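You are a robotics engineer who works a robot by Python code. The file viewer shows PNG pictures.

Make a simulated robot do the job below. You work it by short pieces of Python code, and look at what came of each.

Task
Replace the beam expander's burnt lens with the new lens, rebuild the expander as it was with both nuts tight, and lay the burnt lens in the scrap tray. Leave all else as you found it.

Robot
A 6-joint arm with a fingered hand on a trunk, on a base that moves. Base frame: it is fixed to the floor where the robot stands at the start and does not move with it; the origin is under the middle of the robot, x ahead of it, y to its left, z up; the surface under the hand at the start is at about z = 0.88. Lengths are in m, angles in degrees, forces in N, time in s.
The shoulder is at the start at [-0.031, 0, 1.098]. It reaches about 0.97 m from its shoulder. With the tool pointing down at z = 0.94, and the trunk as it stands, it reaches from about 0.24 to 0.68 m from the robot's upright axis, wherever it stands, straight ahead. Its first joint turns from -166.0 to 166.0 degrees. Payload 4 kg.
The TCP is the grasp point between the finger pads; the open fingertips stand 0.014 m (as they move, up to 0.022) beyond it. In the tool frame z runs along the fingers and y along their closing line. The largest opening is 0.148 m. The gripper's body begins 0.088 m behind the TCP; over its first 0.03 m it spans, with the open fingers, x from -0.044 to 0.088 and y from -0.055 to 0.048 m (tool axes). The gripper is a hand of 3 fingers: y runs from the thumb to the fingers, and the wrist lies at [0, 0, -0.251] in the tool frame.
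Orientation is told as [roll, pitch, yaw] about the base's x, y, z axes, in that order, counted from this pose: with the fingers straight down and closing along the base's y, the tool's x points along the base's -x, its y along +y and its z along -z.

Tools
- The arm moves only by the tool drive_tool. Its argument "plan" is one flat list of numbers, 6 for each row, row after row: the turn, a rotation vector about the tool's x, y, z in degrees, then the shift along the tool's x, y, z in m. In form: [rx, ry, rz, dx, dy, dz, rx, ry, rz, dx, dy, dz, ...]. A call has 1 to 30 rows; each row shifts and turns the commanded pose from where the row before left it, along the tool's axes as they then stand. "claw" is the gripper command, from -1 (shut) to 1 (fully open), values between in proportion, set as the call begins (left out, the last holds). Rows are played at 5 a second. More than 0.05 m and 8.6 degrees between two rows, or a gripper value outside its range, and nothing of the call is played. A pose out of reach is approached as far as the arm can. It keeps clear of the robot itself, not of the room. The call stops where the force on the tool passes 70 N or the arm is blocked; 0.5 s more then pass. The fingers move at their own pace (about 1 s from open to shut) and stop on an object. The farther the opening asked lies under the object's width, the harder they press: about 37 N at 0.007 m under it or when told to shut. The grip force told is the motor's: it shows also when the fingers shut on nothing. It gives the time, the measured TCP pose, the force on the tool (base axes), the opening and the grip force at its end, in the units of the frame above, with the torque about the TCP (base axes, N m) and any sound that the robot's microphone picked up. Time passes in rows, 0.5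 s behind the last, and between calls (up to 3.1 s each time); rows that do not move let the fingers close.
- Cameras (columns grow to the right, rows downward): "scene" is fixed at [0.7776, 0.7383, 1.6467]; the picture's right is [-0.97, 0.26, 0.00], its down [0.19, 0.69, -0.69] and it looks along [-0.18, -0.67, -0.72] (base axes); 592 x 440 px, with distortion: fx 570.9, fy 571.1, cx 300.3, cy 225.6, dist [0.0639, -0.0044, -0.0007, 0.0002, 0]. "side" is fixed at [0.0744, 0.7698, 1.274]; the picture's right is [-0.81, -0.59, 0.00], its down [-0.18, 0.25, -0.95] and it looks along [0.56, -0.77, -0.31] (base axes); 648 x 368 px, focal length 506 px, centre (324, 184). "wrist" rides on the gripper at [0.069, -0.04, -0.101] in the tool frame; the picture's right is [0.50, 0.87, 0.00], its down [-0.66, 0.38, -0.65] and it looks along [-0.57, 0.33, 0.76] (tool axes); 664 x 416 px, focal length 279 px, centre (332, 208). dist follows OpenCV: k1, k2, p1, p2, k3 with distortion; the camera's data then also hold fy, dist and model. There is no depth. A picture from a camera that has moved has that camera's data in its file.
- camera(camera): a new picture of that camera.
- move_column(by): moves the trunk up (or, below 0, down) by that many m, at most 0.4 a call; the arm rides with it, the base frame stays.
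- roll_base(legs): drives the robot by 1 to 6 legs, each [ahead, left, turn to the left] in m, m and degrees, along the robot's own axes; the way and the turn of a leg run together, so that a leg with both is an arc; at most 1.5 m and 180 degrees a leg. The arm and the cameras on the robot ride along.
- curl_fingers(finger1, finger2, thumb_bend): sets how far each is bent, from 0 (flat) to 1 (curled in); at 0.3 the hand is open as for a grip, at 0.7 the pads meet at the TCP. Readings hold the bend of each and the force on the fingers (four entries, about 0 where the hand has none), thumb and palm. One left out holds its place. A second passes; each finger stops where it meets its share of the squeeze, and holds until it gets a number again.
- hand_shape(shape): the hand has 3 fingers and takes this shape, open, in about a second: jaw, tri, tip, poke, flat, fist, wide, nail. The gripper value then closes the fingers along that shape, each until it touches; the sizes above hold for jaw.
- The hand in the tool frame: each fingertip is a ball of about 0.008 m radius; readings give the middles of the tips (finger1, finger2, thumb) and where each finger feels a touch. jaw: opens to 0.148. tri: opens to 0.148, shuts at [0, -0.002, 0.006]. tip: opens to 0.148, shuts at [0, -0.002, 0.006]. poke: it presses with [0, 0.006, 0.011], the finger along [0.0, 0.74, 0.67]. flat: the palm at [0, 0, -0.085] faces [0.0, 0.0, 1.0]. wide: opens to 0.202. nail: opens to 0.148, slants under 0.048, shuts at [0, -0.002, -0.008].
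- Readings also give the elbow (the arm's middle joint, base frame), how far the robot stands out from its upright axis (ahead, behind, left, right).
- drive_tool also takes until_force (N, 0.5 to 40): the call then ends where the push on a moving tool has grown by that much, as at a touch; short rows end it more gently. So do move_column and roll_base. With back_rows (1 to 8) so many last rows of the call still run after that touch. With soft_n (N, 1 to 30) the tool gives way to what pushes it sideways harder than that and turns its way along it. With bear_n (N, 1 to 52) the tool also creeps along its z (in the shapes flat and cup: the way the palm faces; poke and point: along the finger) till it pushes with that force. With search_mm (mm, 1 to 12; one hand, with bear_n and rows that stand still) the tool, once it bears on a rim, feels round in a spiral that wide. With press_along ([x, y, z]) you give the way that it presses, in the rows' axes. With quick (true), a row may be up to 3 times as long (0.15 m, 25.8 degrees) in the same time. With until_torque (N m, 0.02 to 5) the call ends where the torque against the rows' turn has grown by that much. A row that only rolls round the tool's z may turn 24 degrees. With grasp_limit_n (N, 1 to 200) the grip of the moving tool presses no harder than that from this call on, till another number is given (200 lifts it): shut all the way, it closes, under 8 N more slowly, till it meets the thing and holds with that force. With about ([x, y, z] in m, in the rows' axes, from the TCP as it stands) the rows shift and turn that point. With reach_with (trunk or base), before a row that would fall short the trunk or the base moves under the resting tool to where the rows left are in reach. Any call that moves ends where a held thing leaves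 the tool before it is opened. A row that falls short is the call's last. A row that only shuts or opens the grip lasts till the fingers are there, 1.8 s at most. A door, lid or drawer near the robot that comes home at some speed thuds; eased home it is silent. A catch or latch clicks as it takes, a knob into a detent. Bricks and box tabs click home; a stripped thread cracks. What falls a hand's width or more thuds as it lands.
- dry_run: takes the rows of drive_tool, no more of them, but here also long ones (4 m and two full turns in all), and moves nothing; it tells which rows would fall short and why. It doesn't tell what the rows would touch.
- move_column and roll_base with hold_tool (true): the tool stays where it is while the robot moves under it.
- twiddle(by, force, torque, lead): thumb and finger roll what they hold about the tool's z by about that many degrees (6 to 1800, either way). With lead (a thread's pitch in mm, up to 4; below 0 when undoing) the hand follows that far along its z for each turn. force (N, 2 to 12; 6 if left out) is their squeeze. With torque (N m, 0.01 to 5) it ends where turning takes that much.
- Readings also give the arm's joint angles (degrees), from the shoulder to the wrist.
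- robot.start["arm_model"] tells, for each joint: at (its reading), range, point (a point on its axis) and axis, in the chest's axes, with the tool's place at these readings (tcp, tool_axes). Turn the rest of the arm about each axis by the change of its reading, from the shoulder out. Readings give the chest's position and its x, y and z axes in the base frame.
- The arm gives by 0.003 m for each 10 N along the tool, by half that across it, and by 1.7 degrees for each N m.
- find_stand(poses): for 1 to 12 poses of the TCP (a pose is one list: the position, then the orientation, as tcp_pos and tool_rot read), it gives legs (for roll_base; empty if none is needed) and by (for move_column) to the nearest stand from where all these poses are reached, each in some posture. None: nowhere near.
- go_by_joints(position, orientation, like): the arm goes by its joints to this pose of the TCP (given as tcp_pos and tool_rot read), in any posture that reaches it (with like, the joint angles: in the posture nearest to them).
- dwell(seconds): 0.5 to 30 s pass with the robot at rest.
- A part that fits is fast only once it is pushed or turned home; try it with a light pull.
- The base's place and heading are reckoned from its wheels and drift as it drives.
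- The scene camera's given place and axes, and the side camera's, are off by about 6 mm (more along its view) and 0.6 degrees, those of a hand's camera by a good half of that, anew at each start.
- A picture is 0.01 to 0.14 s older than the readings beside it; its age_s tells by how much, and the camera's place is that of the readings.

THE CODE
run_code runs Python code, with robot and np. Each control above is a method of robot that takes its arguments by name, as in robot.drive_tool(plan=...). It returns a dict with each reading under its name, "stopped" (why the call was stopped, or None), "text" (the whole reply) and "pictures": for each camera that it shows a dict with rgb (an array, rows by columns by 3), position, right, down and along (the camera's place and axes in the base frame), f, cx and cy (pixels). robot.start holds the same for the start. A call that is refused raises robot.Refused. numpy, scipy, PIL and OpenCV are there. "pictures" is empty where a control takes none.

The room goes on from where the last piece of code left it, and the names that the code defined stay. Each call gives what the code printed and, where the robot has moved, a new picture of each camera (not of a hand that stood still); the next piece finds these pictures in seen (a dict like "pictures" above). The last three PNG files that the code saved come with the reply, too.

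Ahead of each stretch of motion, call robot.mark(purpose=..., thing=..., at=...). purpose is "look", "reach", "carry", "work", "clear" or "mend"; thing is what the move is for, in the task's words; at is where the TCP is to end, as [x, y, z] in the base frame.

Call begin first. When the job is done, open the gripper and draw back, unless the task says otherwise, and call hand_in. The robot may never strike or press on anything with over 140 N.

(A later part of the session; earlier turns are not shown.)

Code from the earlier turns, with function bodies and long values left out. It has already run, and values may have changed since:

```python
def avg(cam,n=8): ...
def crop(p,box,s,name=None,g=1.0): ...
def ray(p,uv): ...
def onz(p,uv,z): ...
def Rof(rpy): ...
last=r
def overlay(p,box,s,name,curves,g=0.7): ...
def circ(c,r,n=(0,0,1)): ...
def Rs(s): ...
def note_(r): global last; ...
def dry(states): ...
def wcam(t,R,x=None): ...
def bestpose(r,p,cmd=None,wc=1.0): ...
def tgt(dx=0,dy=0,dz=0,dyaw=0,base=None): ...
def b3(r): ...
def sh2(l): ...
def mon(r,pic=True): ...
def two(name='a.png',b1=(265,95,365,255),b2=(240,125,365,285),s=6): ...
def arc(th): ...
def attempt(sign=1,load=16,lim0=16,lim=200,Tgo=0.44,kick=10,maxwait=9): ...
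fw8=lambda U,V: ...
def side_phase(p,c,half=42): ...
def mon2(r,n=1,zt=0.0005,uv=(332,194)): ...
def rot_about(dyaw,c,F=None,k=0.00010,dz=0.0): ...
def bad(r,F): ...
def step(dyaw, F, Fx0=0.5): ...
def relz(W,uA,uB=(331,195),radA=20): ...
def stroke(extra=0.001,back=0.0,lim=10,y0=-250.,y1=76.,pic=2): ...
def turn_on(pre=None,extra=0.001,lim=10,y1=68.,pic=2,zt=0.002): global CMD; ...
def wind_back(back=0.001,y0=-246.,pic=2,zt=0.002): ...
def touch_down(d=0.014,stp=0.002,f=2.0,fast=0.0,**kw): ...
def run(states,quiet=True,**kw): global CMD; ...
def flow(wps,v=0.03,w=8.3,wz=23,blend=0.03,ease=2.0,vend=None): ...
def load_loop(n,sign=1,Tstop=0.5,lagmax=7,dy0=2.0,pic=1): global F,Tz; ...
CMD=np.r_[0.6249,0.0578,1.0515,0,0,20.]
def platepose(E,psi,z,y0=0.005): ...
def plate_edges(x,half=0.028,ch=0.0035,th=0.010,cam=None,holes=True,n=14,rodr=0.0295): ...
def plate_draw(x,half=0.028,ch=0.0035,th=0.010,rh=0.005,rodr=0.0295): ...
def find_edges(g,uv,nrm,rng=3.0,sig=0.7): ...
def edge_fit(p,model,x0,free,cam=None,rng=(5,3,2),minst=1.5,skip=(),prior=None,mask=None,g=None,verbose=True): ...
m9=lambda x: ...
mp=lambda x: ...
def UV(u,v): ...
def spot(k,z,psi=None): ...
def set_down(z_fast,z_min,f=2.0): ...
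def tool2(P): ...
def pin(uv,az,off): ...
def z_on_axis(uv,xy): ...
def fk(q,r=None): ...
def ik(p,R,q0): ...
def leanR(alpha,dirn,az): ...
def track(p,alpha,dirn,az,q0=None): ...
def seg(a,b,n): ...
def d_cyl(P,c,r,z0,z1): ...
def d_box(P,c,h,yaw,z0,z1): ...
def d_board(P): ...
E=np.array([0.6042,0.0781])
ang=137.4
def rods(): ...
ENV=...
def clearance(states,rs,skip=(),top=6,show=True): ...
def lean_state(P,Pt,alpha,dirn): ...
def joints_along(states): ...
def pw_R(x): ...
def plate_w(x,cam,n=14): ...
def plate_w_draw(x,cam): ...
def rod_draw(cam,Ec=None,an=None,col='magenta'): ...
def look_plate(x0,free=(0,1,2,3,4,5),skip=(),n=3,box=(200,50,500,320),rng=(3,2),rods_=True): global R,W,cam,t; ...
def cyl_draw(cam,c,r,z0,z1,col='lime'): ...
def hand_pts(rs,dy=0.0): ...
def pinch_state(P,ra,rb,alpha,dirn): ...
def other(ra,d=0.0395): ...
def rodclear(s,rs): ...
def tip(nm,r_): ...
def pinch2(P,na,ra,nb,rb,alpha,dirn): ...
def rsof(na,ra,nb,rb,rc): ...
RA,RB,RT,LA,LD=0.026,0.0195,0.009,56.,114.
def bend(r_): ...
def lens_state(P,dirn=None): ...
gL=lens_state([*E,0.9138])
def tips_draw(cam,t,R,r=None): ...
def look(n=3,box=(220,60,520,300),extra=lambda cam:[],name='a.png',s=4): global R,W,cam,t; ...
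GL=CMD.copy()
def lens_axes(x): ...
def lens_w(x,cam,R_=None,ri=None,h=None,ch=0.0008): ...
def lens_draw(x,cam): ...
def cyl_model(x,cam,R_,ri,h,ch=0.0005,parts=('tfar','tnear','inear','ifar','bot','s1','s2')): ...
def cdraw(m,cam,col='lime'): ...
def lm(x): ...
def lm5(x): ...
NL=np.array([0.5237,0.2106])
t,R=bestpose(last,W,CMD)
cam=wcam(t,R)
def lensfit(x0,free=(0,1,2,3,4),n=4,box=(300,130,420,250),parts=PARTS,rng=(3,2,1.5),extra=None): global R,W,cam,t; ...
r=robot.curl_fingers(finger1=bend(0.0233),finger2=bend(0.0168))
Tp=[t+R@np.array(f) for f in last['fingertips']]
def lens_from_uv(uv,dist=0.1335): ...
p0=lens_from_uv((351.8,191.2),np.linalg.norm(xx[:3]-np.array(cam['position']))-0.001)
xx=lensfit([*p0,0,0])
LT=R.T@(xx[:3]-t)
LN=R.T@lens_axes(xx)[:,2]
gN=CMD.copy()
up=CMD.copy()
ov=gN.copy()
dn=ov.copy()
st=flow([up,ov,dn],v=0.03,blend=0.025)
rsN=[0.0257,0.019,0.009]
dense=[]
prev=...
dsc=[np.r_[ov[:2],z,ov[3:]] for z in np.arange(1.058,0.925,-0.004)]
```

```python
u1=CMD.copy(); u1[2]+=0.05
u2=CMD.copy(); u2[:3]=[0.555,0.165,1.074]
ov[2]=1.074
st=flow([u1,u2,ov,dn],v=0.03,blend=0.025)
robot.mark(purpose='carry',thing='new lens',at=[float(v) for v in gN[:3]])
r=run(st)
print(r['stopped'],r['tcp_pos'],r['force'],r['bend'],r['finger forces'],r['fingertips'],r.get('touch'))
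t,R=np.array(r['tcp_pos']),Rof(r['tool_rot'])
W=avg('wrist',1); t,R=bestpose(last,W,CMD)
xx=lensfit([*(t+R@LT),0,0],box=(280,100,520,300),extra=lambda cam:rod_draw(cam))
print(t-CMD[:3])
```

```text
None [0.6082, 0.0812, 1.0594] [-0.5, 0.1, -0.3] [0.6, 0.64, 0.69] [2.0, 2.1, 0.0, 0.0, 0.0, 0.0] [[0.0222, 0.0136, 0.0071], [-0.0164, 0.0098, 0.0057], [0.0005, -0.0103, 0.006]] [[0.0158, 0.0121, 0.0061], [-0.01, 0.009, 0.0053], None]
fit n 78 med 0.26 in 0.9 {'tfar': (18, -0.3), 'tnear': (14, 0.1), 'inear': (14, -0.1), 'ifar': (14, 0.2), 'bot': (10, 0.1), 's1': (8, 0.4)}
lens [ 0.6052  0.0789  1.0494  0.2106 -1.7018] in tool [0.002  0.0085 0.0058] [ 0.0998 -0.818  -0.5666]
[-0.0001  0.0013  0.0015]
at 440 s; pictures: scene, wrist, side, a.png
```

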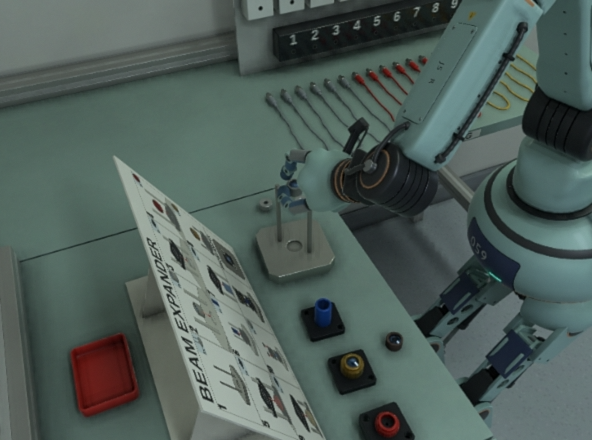

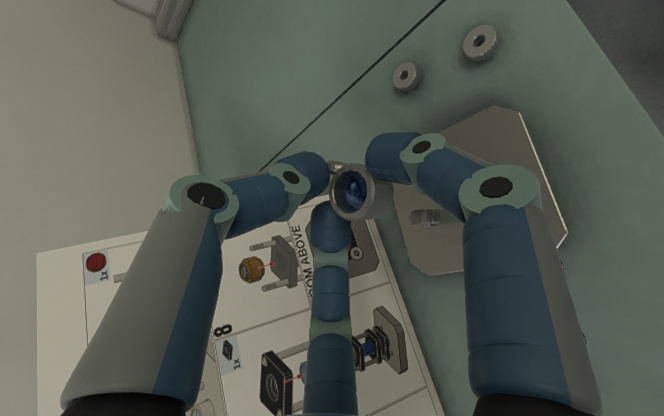

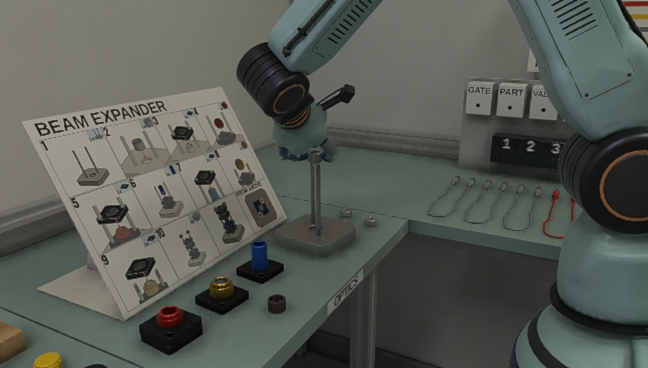

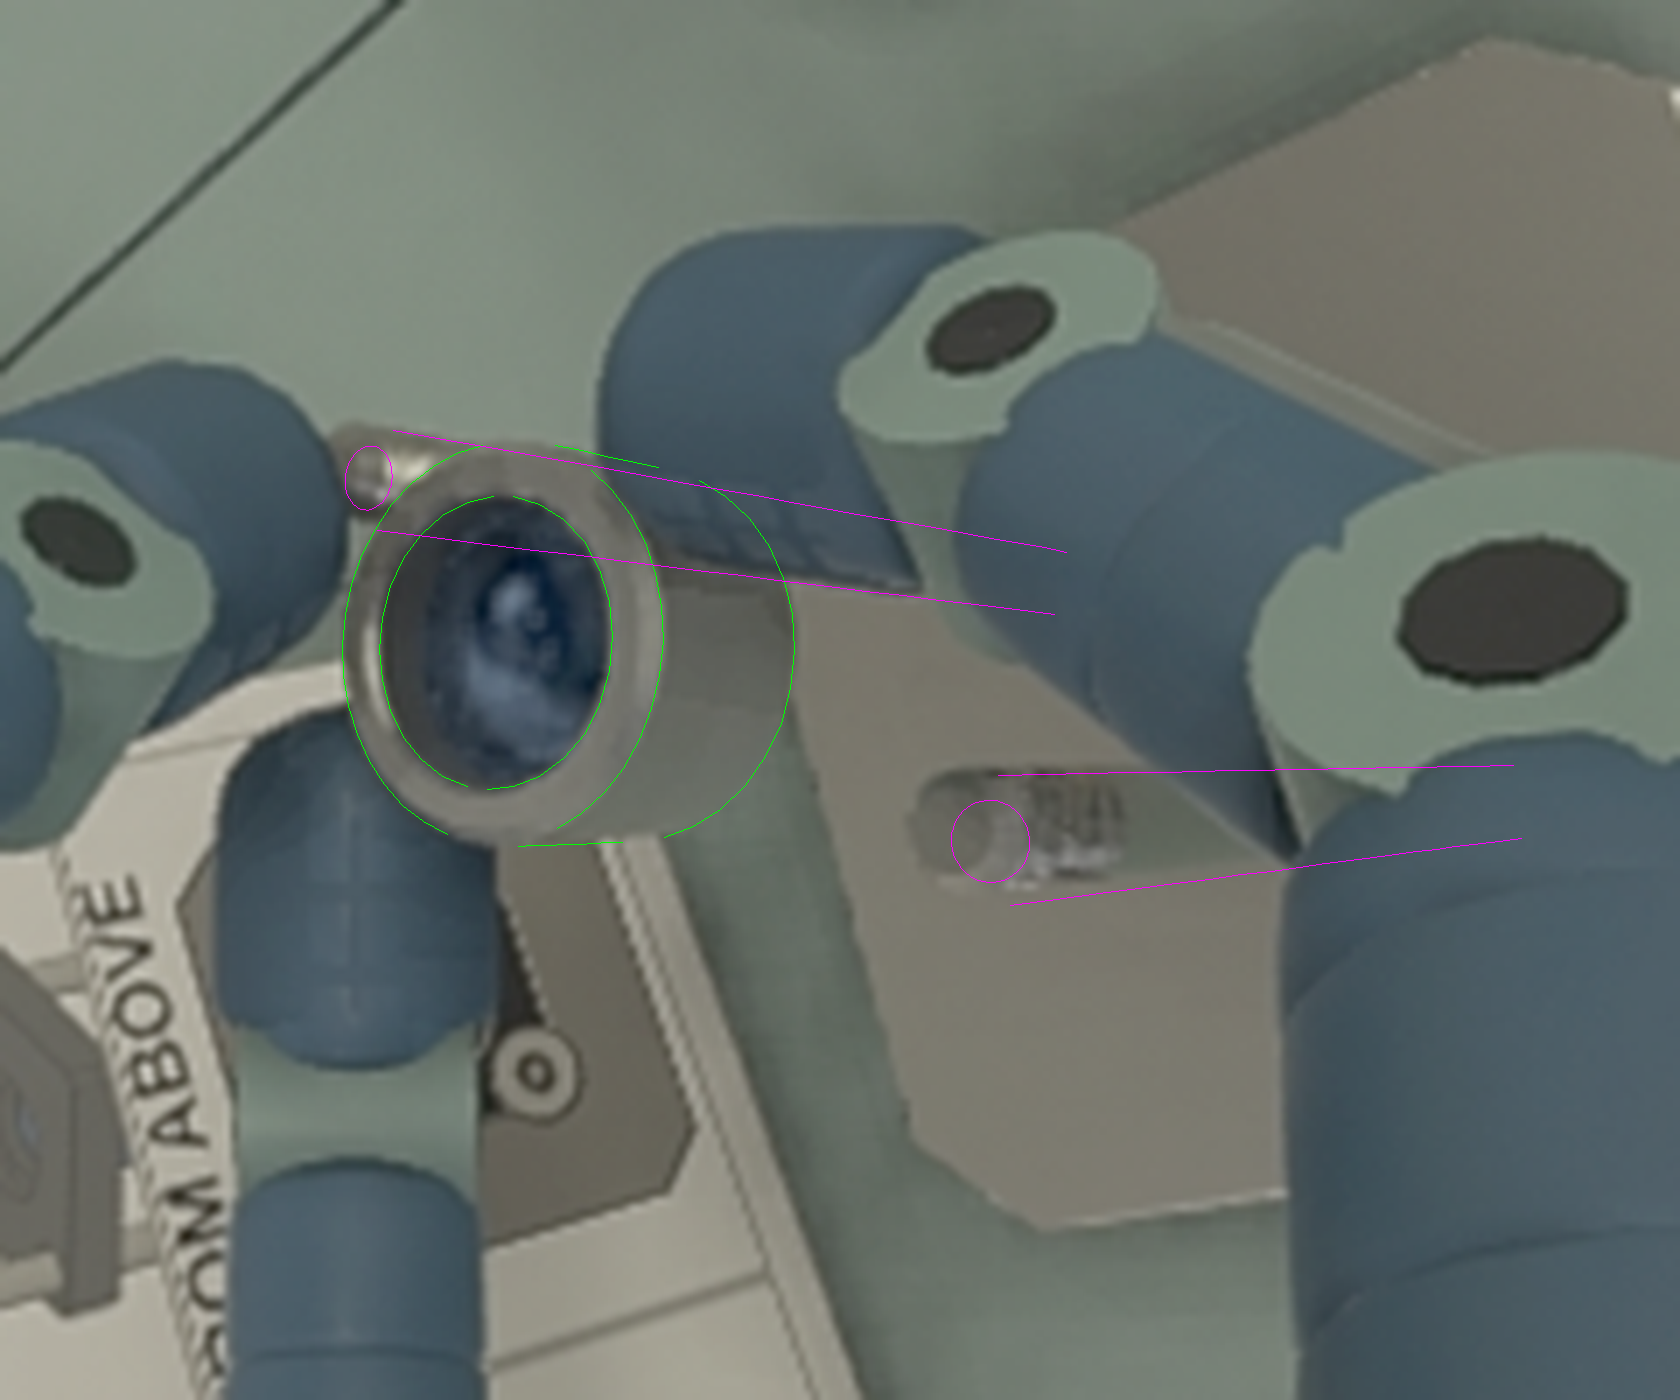

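```python
d2=CMD.copy(); d2[:3]=[0.6075,0.0784,0.940]
r=run(flow([d2],v=0.02),until_force=3.0)
print(r['stopped'],r['tcp_pos'],r['force'],r['bend'],r['finger forces'],r['fingertips'],r.get('touch'))
W=avg('wrist',1); t,R=bestpose(last,W,CMD)
xx=lensfit([*(t+R@LT),0,0],box=(300,120,460,270),extra=lambda cam:rod_draw(cam)+[(cam,circ(np.r_[E,0.904],0.0135),'yellow')])
print(t-CMD[:3])
crop(W,(310,140,430,250),9,'b.png',0.7)
```

```text
None [0.6065, 0.0797, 0.94] [0.0, -0.3, 0.3] [0.6, 0.64, 0.69] [2.2, 2.1, 0.0, 0.0, 0.0, 0.1] [[0.0222, 0.0136, 0.0071], [-0.0164, 0.0098, 0.0057], [0.0005, -0.0103, 0.006]] [[0.0164, 0.0111, 0.006], [-0.0104, 0.009, 0.0061], None]
fit n 73 med 0.27 in 0.92 {'tfar': (16, 0.1), 'tnear': (12, 0.2), 'inear': (14, -0.2), 'ifar': (14, 0.0), 'bot': (10, 0.2), 's1': (7, 0.8)}
lens [ 0.604   0.0784  0.9313  0.3243 -1.6557] in tool [0.0024 0.0082 0.0053] [ 0.0995 -0.8195 -0.5644]
[-0.0007  0.0012  0.0008]
at 445 s; pictures: scene, wrist, side, a.png, b.png
```

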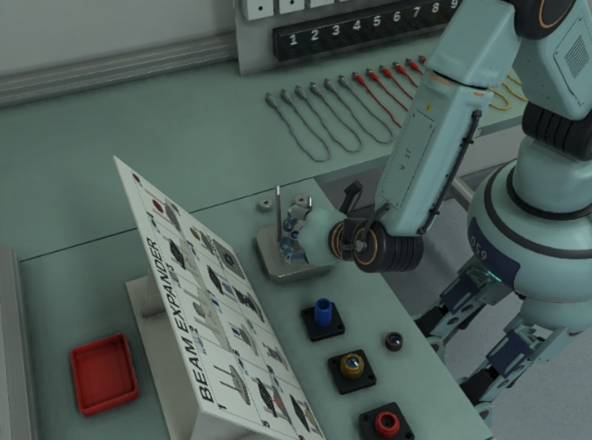

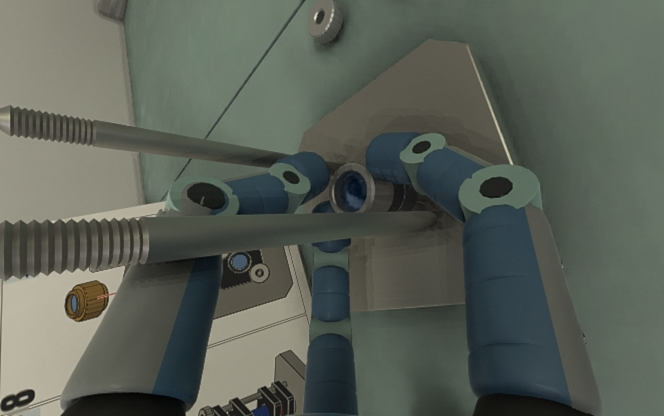

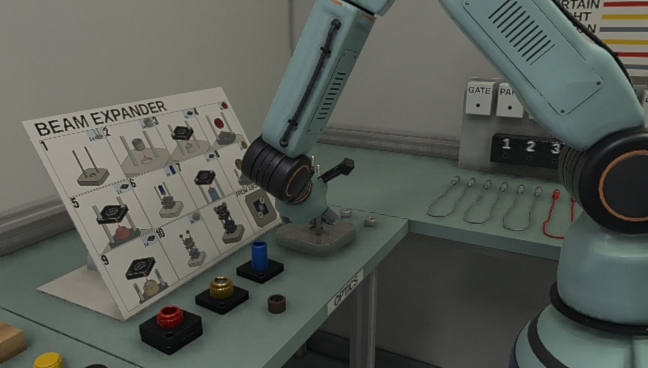

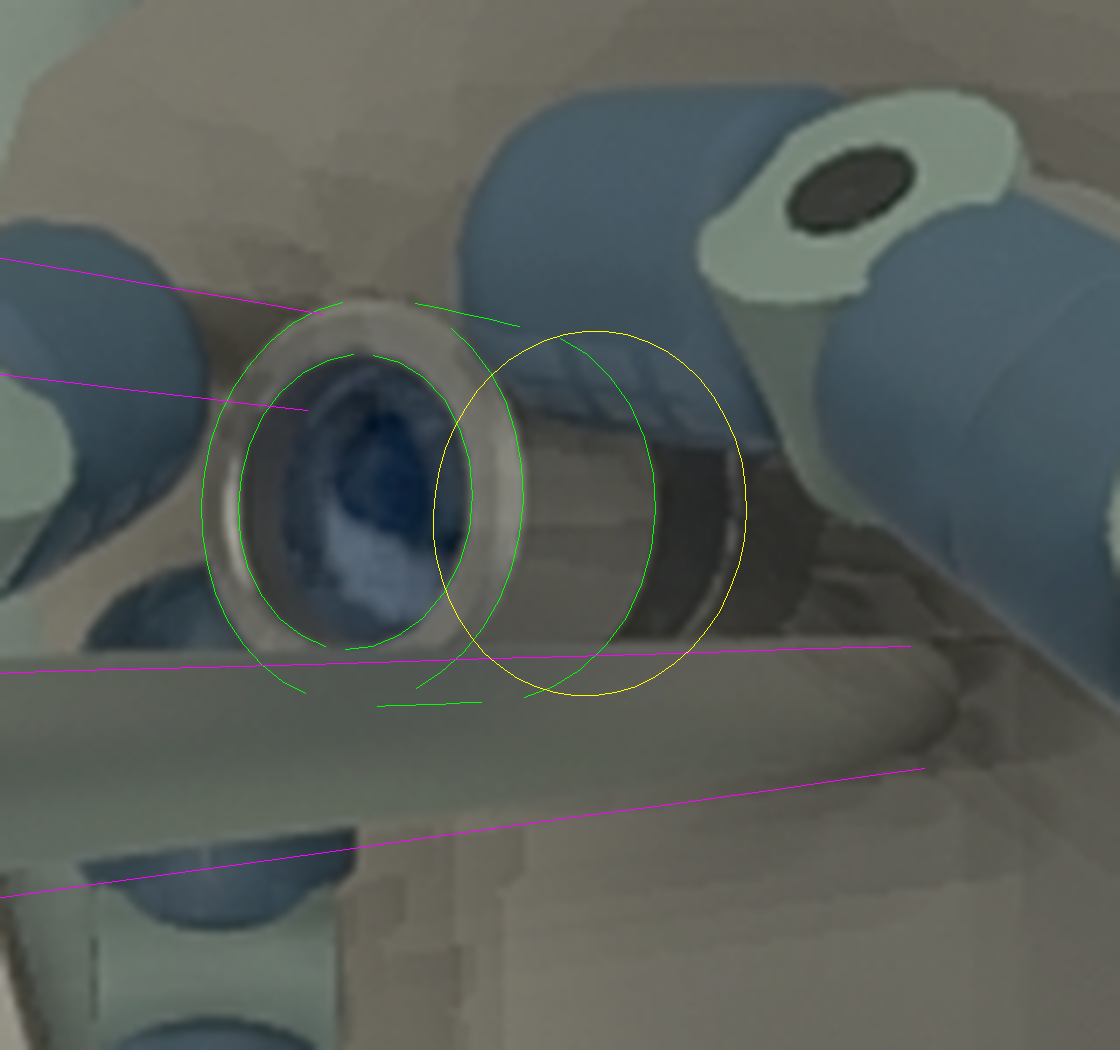

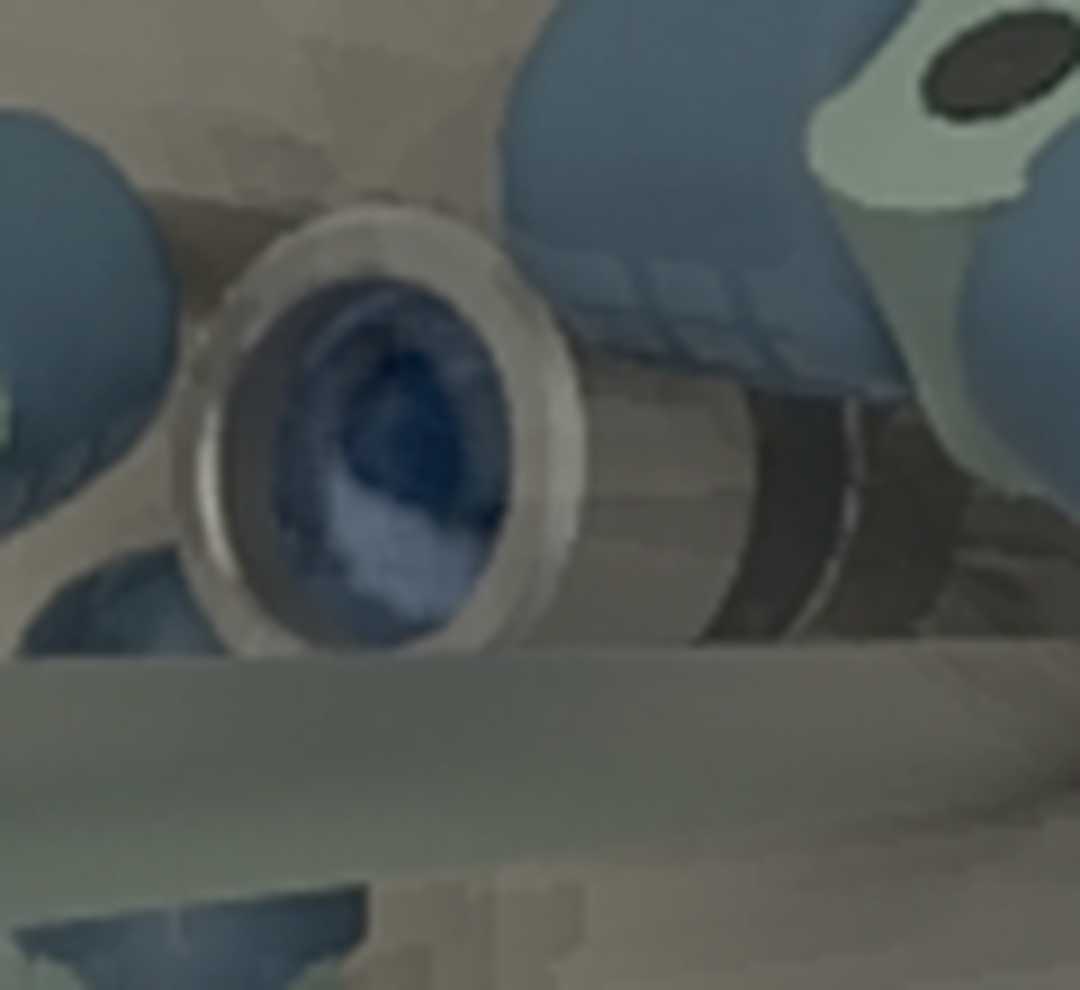

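```python
def rod_model(x,cam,zr={'A':(0.935,1.005),'B':(0.93,0.985)},foot=True,n=14):
    Ex,Ey,an,zb,rr,hs=x[:6]
    u=np.array([np.cos(np.radians(an)),np.sin(np.radians(an))]); out=[]
    for nm,sg in (('A',-1),('B',1)):
        if nm not in zr: continue
        c=np.array([Ex,Ey])+sg*hs*u; v=np.array(cam['position'][:2])-c; a0=np.arctan2(v[1],v[0]); at=np.arccos(rr/np.linalg.norm(v))
        for k in (1,-1):
            zz=np.linspace(*zr[nm],n); out.append((nm+str(k),np.c_[np.full(n,c[0]+rr*np.cos(a0+k*at)),np.full(n,c[1]+rr*np.sin(a0+k*at)),zz]))
        if foot and nm=='B':
            th=a0+np.radians(np.linspace(-60,60,9)); out.append(('foot',np.c_[c[0]+rr*np.cos(th),c[1]+rr*np.sin(th),np.full(9,zb)]))
    return out
W=avg('wrist',8); t,R=bestpose(last,W,CMD); cam=wcam(t,R)
zr={'A':(0.94,1.005),'B':(0.915,0.985)}
xr=edge_fit(W,lambda x:rod_model(x,cam,zr),[*E,ang,0.904,0.004,0.029],[0,1,2,3,4],cam=cam,rng=(5,3,2),minst=1.0); print(np.round(xr,4))
xr2=edge_fit(W,lambda x:rod_model(x,cam,zr),[*E,ang,0.904,0.004,0.029],[0,1,2,3],cam=cam,rng=(5,3,2),minst=1.0); print(np.round(xr2,4))
overlay(W,(0,80,480,300),3,'a.png',cdraw(rod_model(xr2,cam,zr),cam)+[(cam,circ(np.r_[xr2[:2],xr2[3]],0.0135),'yellow')],0.7)
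overlay(W,(340,160,460,250),9,'b.png',cdraw(rod_model(xr2,cam,zr),cam)+[(cam,circ(np.r_[xr2[:2],xr2[3]],0.0135),'yellow')],0.6)
xx=edge_fit(W,lambda x:cyl_model(x[:5],cam,0.0131,0.0094,0.016,parts=('tfar','tnear','inear','ifar','bot')),[*(t+R@LT),0,-1],[0,1,2,3,4],cam=cam,rng=(2,1.5),mask=None); print(xx, 'bottom',xx[:3]-0.016*lens_axes(xx)[:,2])
print('from the table fit', t+R@LT, t+R@(LT-0.016*LN))
```

```text
fit n 62 med 0.18 in 0.87 {'A1': (13, 0.0), 'A-1': (13, 0.1), 'B1': (14, 0.1), 'B-1': (13, 0.2), 'foot': (9, -0.0)}
[  0.602    0.0781 138.3766   0.912    0.0037   0.029 ]
fit n 64 med 0.31 in 0.88 {'A1': (14, -0.3), 'A-1': (13, 0.5), 'B1': (14, 0.2), 'B-1': (14, -0.1), 'foot': (9, -0.0)}
[  0.6065   0.0767 136.8731   0.9003   0.004    0.029 ]
fit n 63 med 0.16 in 0.92 {'tfar': (15, -0.0), 'tnear': (11, 0.1), 'inear': (14, -0.3), 'ifar': (14, -0.0), 'bot': (9, -0.0)}
[ 0.6038  0.0785  0.9315 -0.2449 -1.198 ] bottom [0.6042 0.0784 0.9155]
from the table fit [0.6044 0.0781 0.931 ] [0.6047 0.0781 0.915 ]
at 445 s; pictures: a.png, b.png
```

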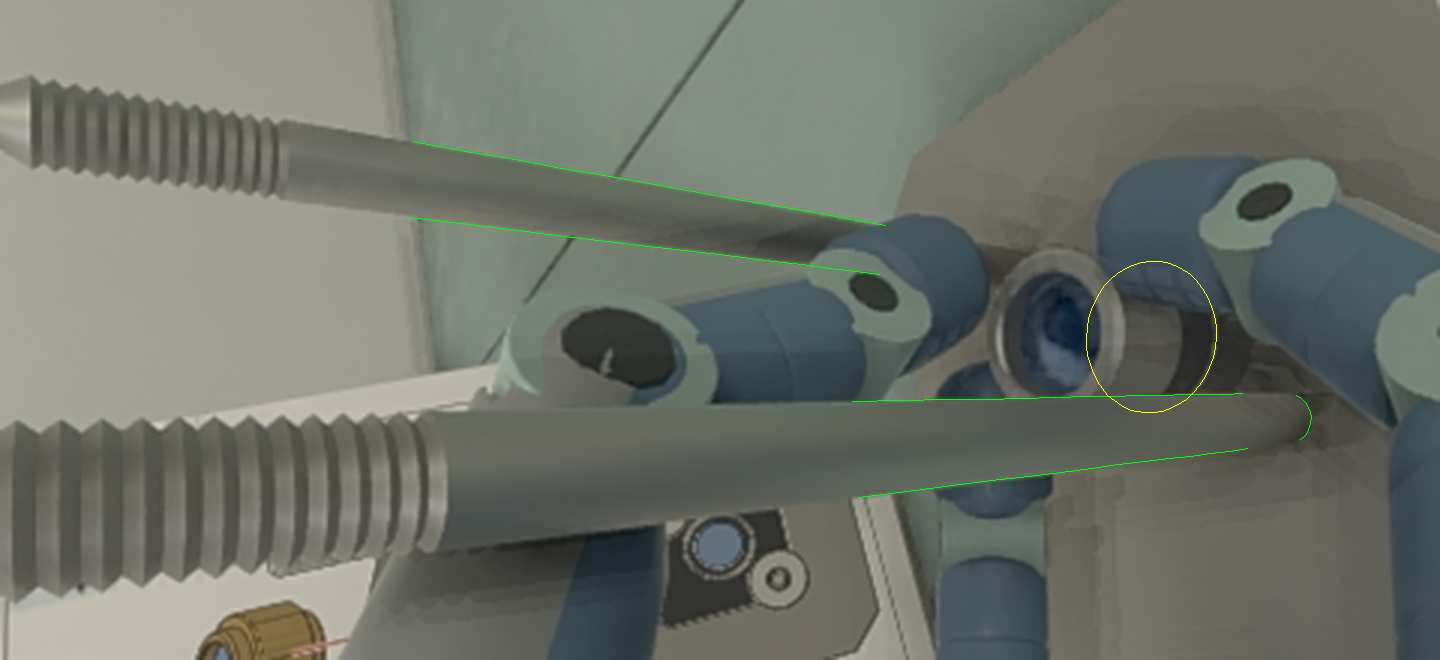

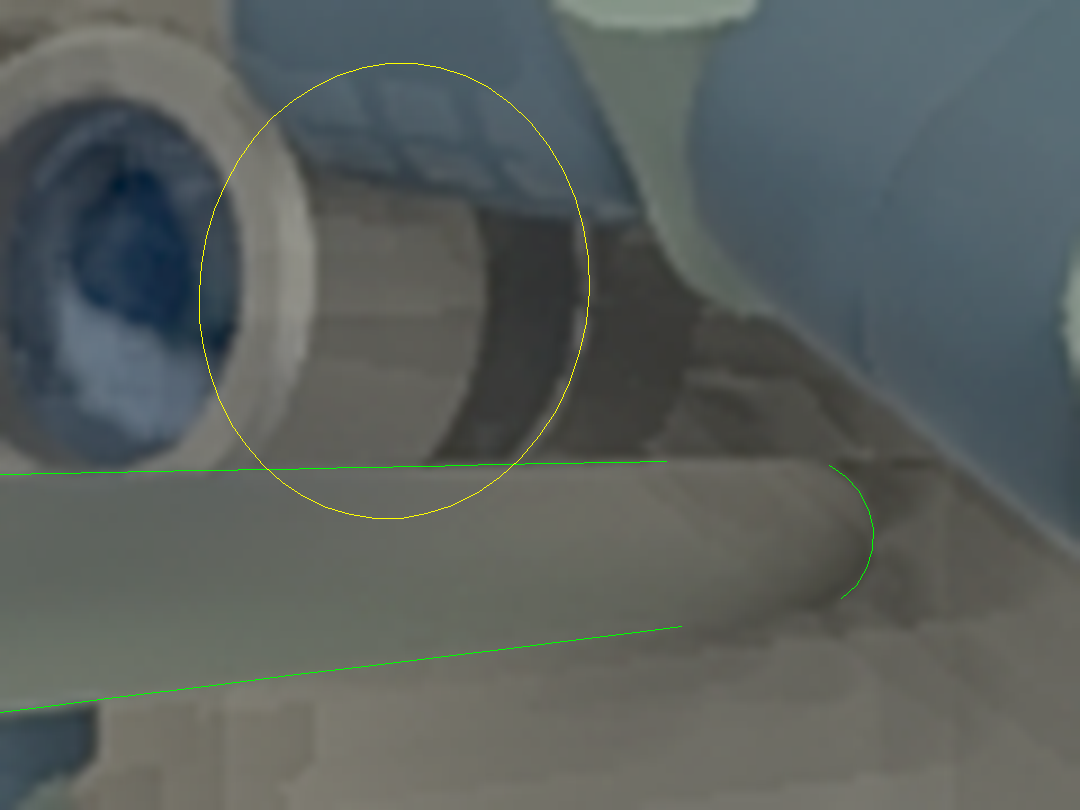

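```python
for zb in (0.901,0.9025,0.904):
    xr=edge_fit(W,lambda x:rod_model(x,cam,zr),[*E,ang,zb,0.004,0.029],[0,1,2,4],cam=cam,rng=(4,3,2),minst=1.0); print(np.round(xr,4))
    # socket rim: bright line points
    pts=[onz(cam,uv,zb) for uv in ((404.0,186.0),(404.3,192.5),(403.0,200.0),(400.0,206.5),(397.5,210.0))]
    print([round(float(np.hypot(*(p[:2]-xr[:2]))),4) for p in pts])
print(cam['position'])
```

```text
fit n 62 med 0.16 in 0.9 {'A1': (13, -0.1), 'A-1': (13, 0.1), 'B1': (14, 0.1), 'B-1': (13, -0.1), 'foot': (9, -0.4)}
[  0.6022   0.078  138.2892   0.901    0.0037   0.029 ]
[0.009, 0.0087, 0.009, 0.0097, 0.0104]
fit n 62 med 0.18 in 0.9 {'A1': (13, -0.2), 'A-1': (13, 0.2), 'B1': (14, 0.1), 'B-1': (13, -0.2), 'foot': (9, -0.0)}
[  0.6032   0.0777 137.9879   0.9025   0.0037   0.029 ]
[0.0107, 0.0105, 0.0107, 0.0111, 0.0114]
fit n 64 med 0.22 in 0.88 {'A1': (14, -0.2), 'A-1': (13, 0.2), 'B1': (14, 0.2), 'B-1': (14, -0.2), 'foot': (9, -0.0)}
[  0.605    0.0771 137.3628   0.904    0.0038   0.029 ]
[0.0133, 0.0133, 0.0133, 0.0133, 0.0133]
[0.5296 0.1056 1.0282]
at 445 s; pictures: none, as the robot has not moved
```

```python
r=run([tgt(dx=0.0006,dy=-0.0009,dz=-0.004),tgt(dx=0.0008,dy=-0.0013,dz=-0.0075),tgt(dx=0.0008,dy=-0.0013,dz=-0.009)],until_force=2.0)
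print(r['stopped'],r['tcp_pos'],r['force'],r['finger forces'])
def sock(n=6):
    global W,t,R,cam
    W=avg('wrist',n); t,R=bestpose(last,W,CMD); cam=wcam(t,R)
    for zb in (0.903,0.904,0.905):
        xr=edge_fit(W,lambda x:rod_model(x,cam,zr),[0.605,0.0771,ang,zb,0.0038,0.029],[0,1,2,4],cam=cam,rng=(4,3,2),minst=1.0,verbose=False); print(np.round(xr,4))
    xr=edge_fit(W,lambda x:rod_model(x,cam,zr),[0.605,0.0771,ang,0.904,0.0038,0.029],[0,1,2,3],cam=cam,rng=(4,3,2),minst=1.0); print(np.round(xr,4))
    xx=edge_fit(W,lambda x:cyl_model(x[:5],cam,0.0131,0.0094,0.016,parts=('tfar','tnear','inear','ifar','bot')),[*(t+R@LT),0,-1],[0,1,2,3,4],cam=cam,rng=(2,1.5),mask=None); print(xx, 'bottom',xx[:3]-0.016*lens_axes(xx)[:,2])
    overlay(W,(320,150,460,250),9,'a.png',cdraw(rod_model(xr,cam,zr),cam)+[(cam,circ(np.r_[xr[:2],xr[3]],0.0135),'yellow')]+cdraw(cyl_model(xx[:5],cam,0.0131,0.0094,0.016),cam,'cyan'),0.6)
    crop(W,(340,160,430,230),13,'b.png',0.55)
    return xr,xx
zr={'A':(0.935,0.995),'B':(0.915,0.98)}
xr,xx=sock()
```

```text
None [0.608, 0.0781, 0.9332] [-0.3, -0.2, -0.6] [2.1, 2.1, 0.0, 0.0, 0.0, 0.0]
[  0.6058   0.0772 137.2768   0.903    0.0039   0.029 ]
[  0.6054   0.0773 137.4356   0.904    0.0038   0.029 ]
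[  0.605    0.0774 137.5743   0.905    0.0038   0.029 ]
fit n 61 med 0.17 in 0.89 {'A1': (13, -0.2), 'A-1': (13, 0.2), 'B1': (13, 0.1), 'B-1': (13, -0.0), 'foot': (9, -0.1)}
[  0.6042   0.0776 137.8201   0.9072   0.0038   0.029 ]
fit n 68 med 0.15 in 0.93 {'tfar': (17, -0.1), 'tnear': (13, 0.1), 'inear': (14, -0.1), 'ifar': (14, -0.0), 'bot': (10, -0.0)}
[ 0.605   0.0772  0.9235 -0.5126 -0.9074] bottom [0.6053 0.077  0.9075]
at 446 s; pictures: scene, wrist, side, a.png, b.png
```

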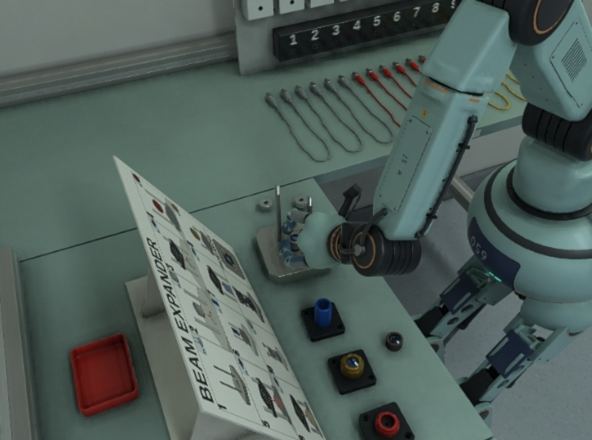

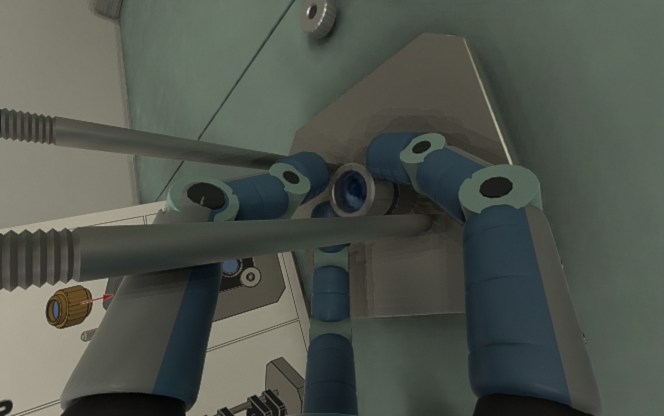

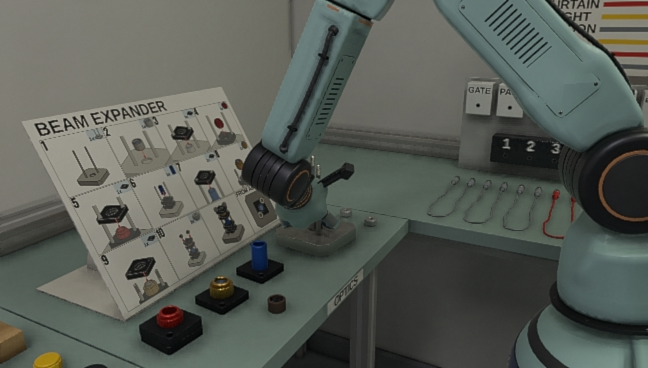

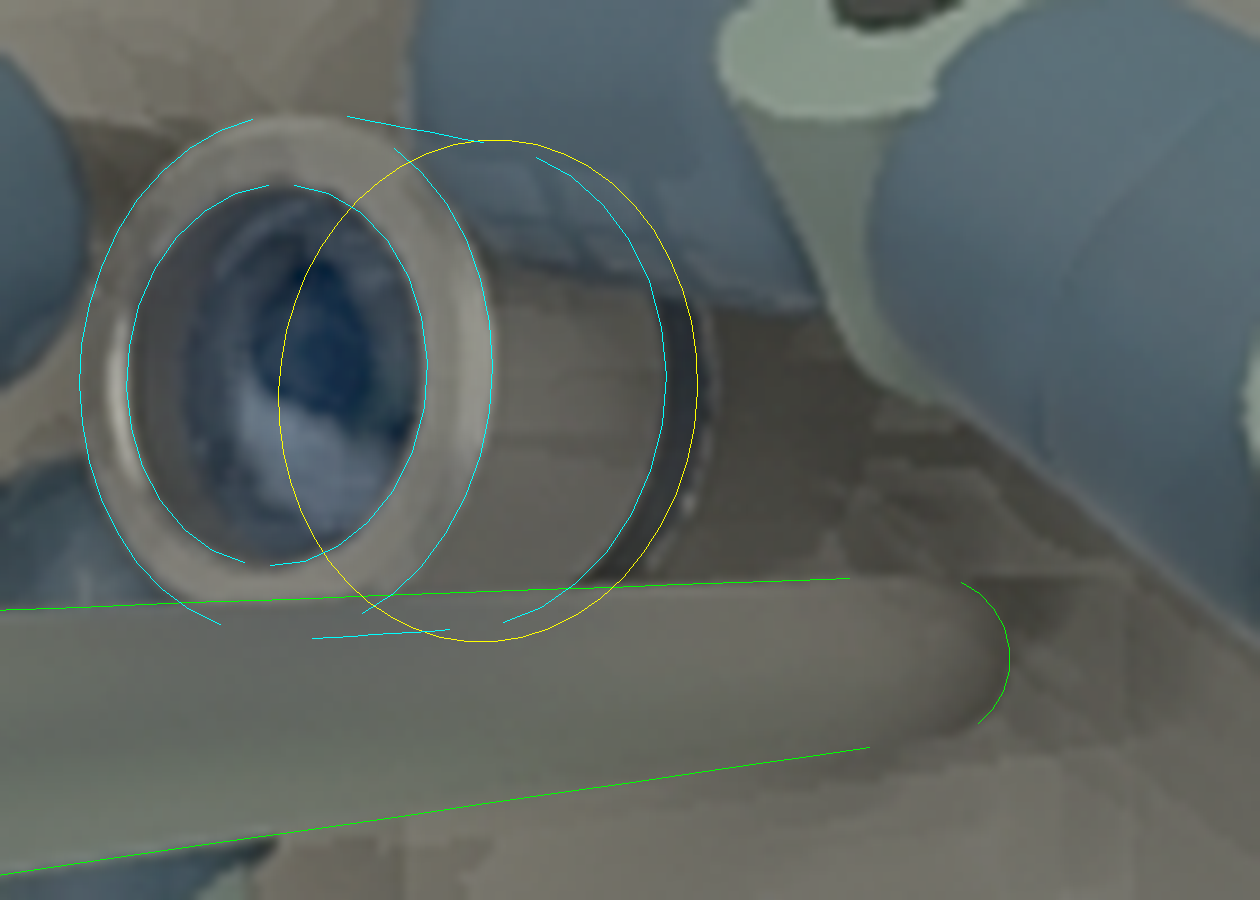

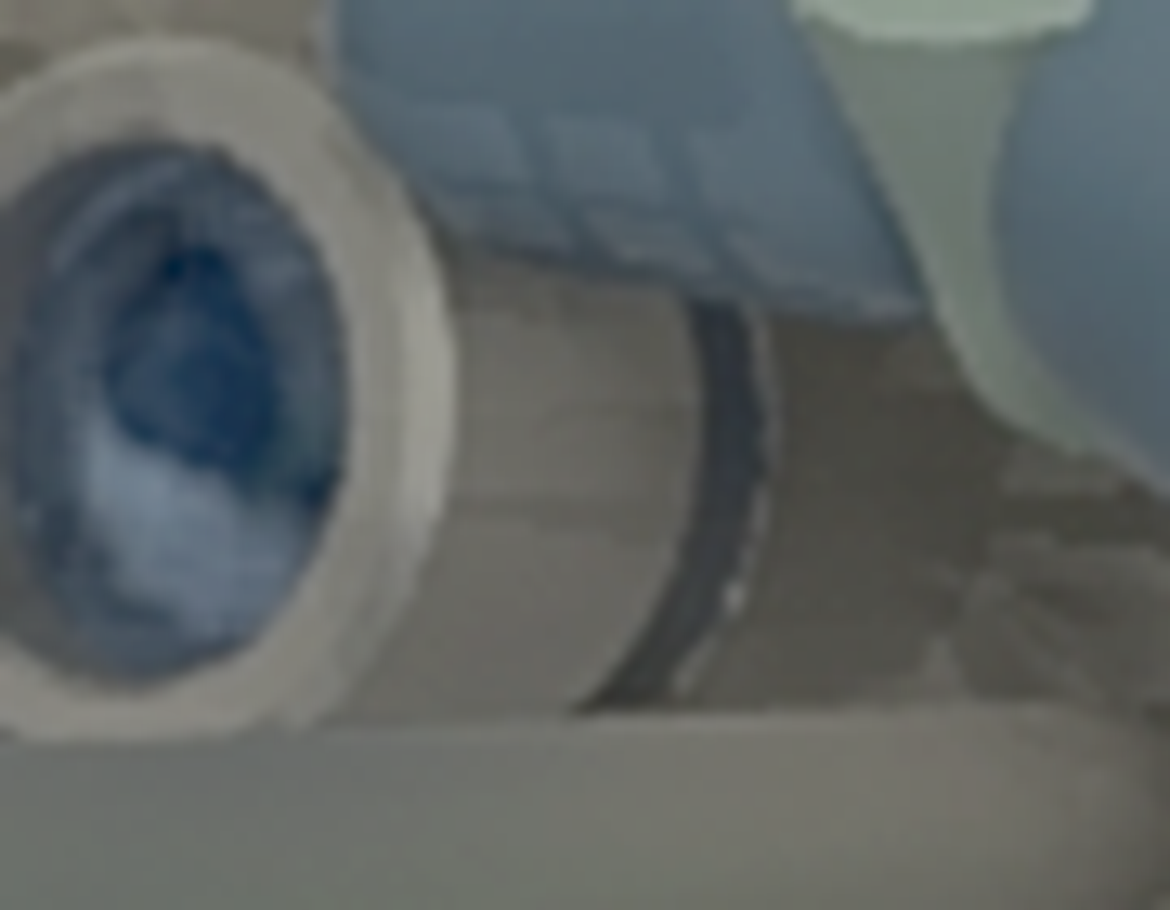

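```python
z0=CMD[2]
r=run([tgt(dz=-d) for d in (0.0015,0.003,0.004,0.005,0.006,0.007,0.008,0.009)],until_force=1.5)
print(r['stopped'],r['tcp_pos'],r['force'],r['finger forces'],r.get('touch'),CMD[2]-z0)
xr,xx=sock()
print('in tool',R.T@(xx[:3]-t),LT)
```

```text
resynced [  0.6083   0.0771   0.9266 -55.9099   3.9075  26.6407]
stopped in row 7: the force on the tool changed by as much as was asked; the commanded pose now lies on the row's line, as far along as the tool got [0.6074, 0.0789, 0.9266] [0.1, 0.5, -0.3] [2.0, 2.3, 0.0, 0.0, 0.1, 0.0] [[0.0155, 0.0113, 0.0058], [-0.0099, 0.0084, 0.0057], None] -0.0043999999999999595
[  0.6058   0.0774 137.2055   0.903    0.0039   0.029 ]
[  0.6055   0.0775 137.3358   0.904    0.0038   0.029 ]
[  0.605    0.0776 137.4911   0.905    0.0038   0.029 ]
fit n 64 med 0.2 in 0.89 {'A1': (14, -0.1), 'A-1': (13, 0.2), 'B1': (14, 0.1), 'B-1': (14, -0.1), 'foot': (9, 0.0)}
[  0.6044   0.0778 137.7125   0.9066   0.0038   0.029 ]
fit n 69 med 0.2 in 0.96 {'tfar': (17, -0.1), 'tnear': (14, 0.1), 'inear': (14, -0.2), 'ifar': (14, 0.1), 'bot': (10, 0.0)}
[0.6055 0.0774 0.9187 0.9077 2.1793] bottom [0.6049 0.0777 0.9027]
in tool [0.0026 0.0068 0.0042] [0.0022 0.0082 0.0059]
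at 448 s; pictures: scene, wrist, side, a.png, b.png
```

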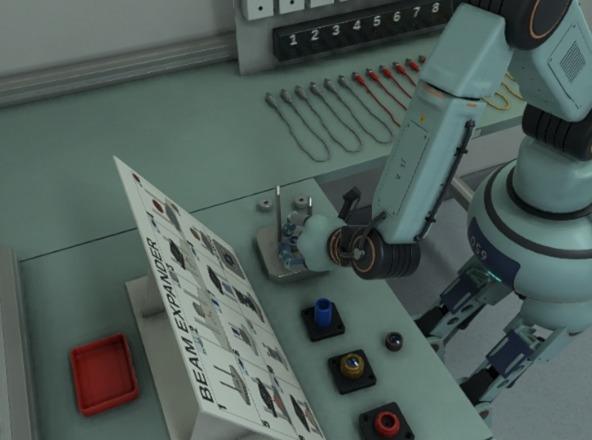

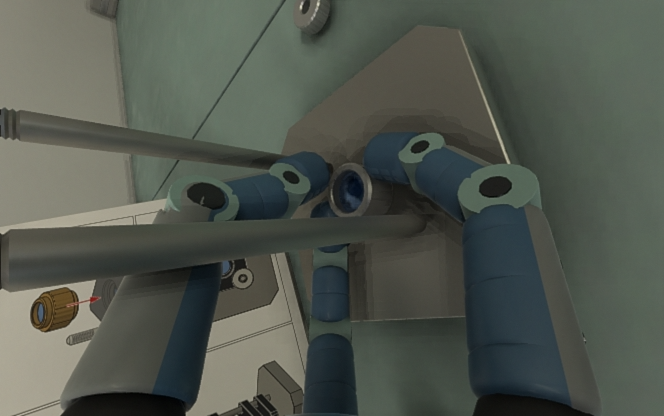

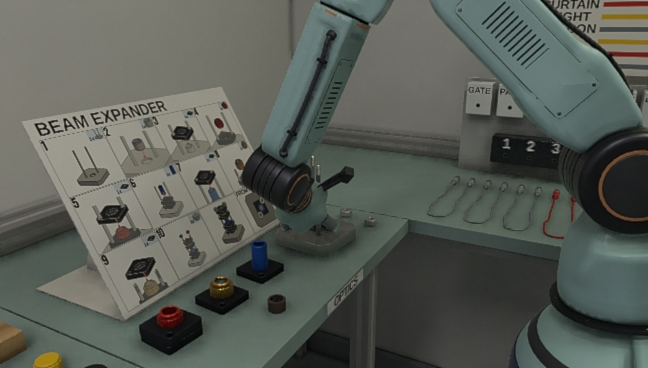

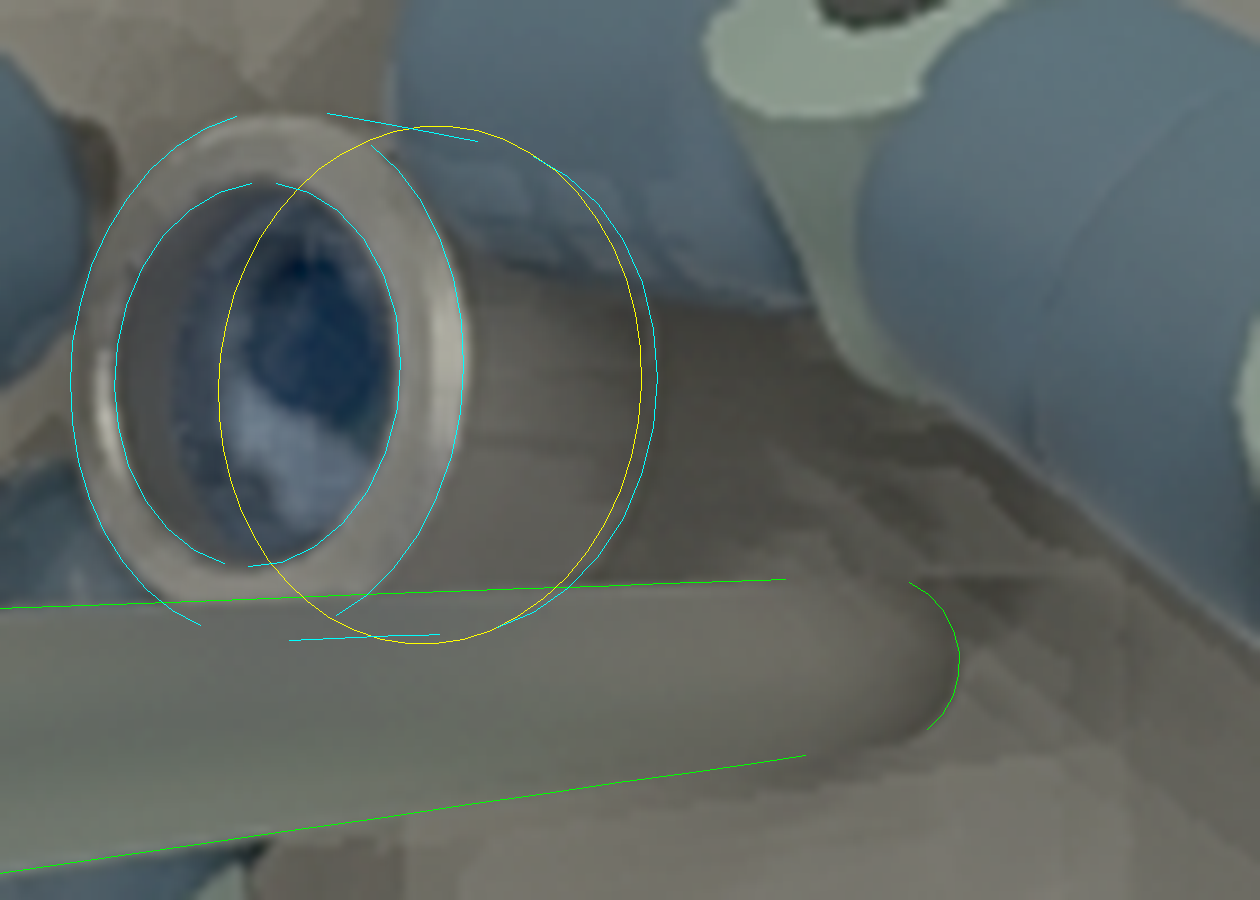

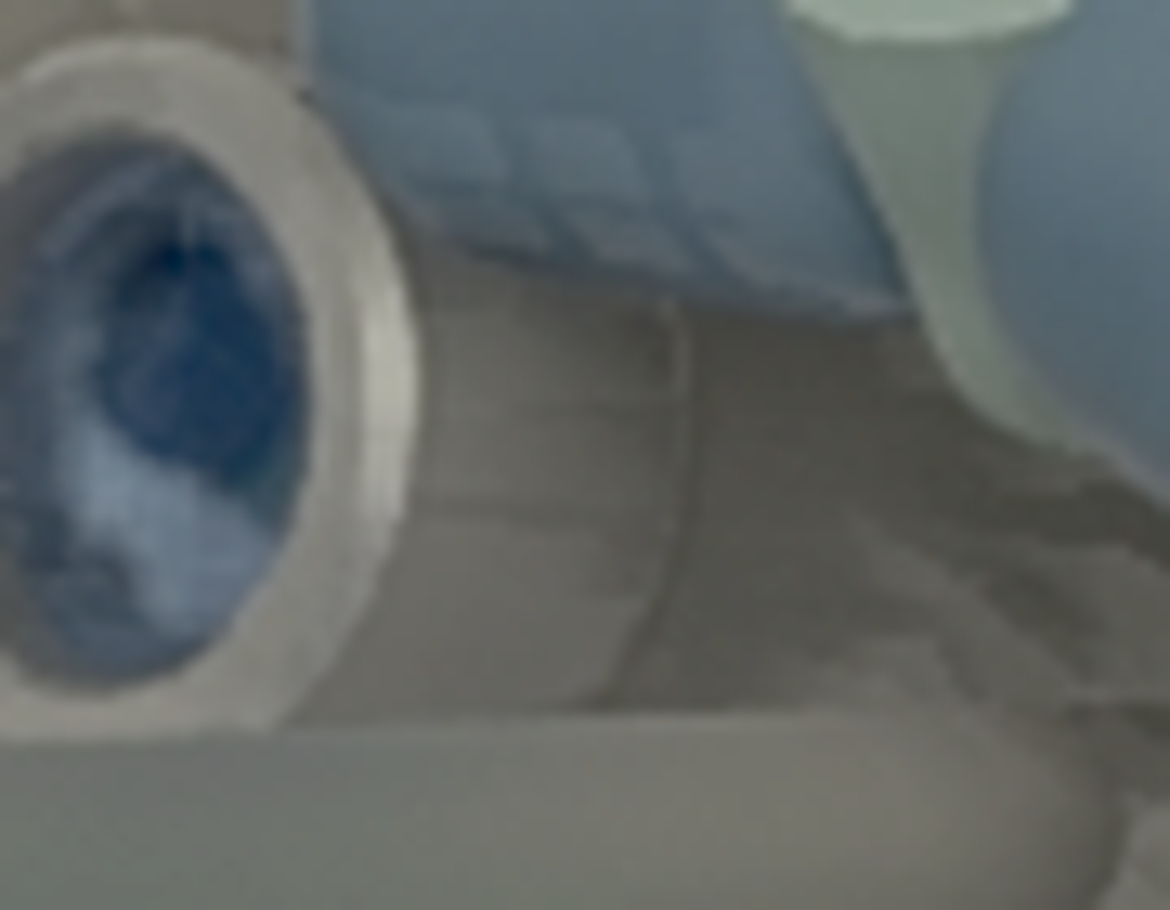

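```python
E_lean=np.array([0.6054,0.0774])
dsc=[np.r_[CMD[:2]+[-0.0012,0.0007],z,CMD[3:]] for z in np.arange(0.927,1.07,0.004)]
clearance(dsc,[0.0295,0.0235,0.009],skip=('newlens',))
robot.mark(purpose='clear',thing='new lens',at=[float(CMD[0]),float(CMD[1]),1.07])
r=robot.curl_fingers(finger1=bend(RA+0.0035),finger2=bend(RB+0.004)); note_(r)
print(r['stopped'],r['tcp_pos'],r['force'],r['bend'],r['finger forces'],r['fingertips'],r.get('touch'))
W=avg('wrist',6); t,R=bestpose(last,W,CMD); cam=wcam(t,R)
xx=edge_fit(W,lambda x:cyl_model(x[:5],cam,0.0131,0.0094,0.016,parts=('tfar','tnear','inear','ifar')),[0.6055,0.0774,0.9187,0,0],[0,1,2,3,4],cam=cam,rng=(2,1.5)); print(xx)
xx=edge_fit(W,lambda x:cyl_model(x[:5],cam,0.0131,0.0094,0.016,parts=('tfar','tnear','inear','ifar')),[0.6055,0.0774,0.9187,0,0],[0,1,2],cam=cam,rng=(2,1.5)); print(xx)
overlay(W,(320,150,460,250),9,'a.png',cdraw(cyl_model(xx[:5],cam,0.0131,0.0094,0.016),cam,'cyan'),0.6)
crop(W,(320,150,420,230),12,'b.png',0.55)
```

```text
[('f2-base', np.float64(0.5), 0), ('f1-base', np.float64(1.2), 0), ('th-rodB', np.float64(3.8), 0), ('th-rodA', np.float64(5.3), 0), ('f1-rodB', np.float64(8.2), 0), ('palm-rodB', np.float64(10.9), 0)]
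None [0.6072, 0.0788, 0.9269] [-0.8, 0.5, 2.4] [0.58, 0.62, 0.69] [0.0, 1.4, 0.0, 0.0, 0.0, 0.1] [[0.0266, 0.0142, 0.0066], [-0.0202, 0.0109, 0.005], [0.0005, -0.0103, 0.006]] [None, [-0.0238, 0.0184, 0.0112], None]
fit n 58 med 0.18 in 0.91 {'tfar': (18, -0.1), 'tnear': (14, 0.1), 'inear': (12, -0.2), 'ifar': (14, 0.1)}
[0.6075 0.0766 0.9165 3.1428 3.5452]
fit n 59 med 0.45 in 0.66 {'tfar': (18, -0.2), 'tnear': (14, -0.2), 'inear': (13, 0.5), 'ifar': (14, 0.2)}
[0.6101 0.0756 0.9131 0.     0.    ]
at 449 s; pictures: scene, wrist, side, a.png, b.png
```

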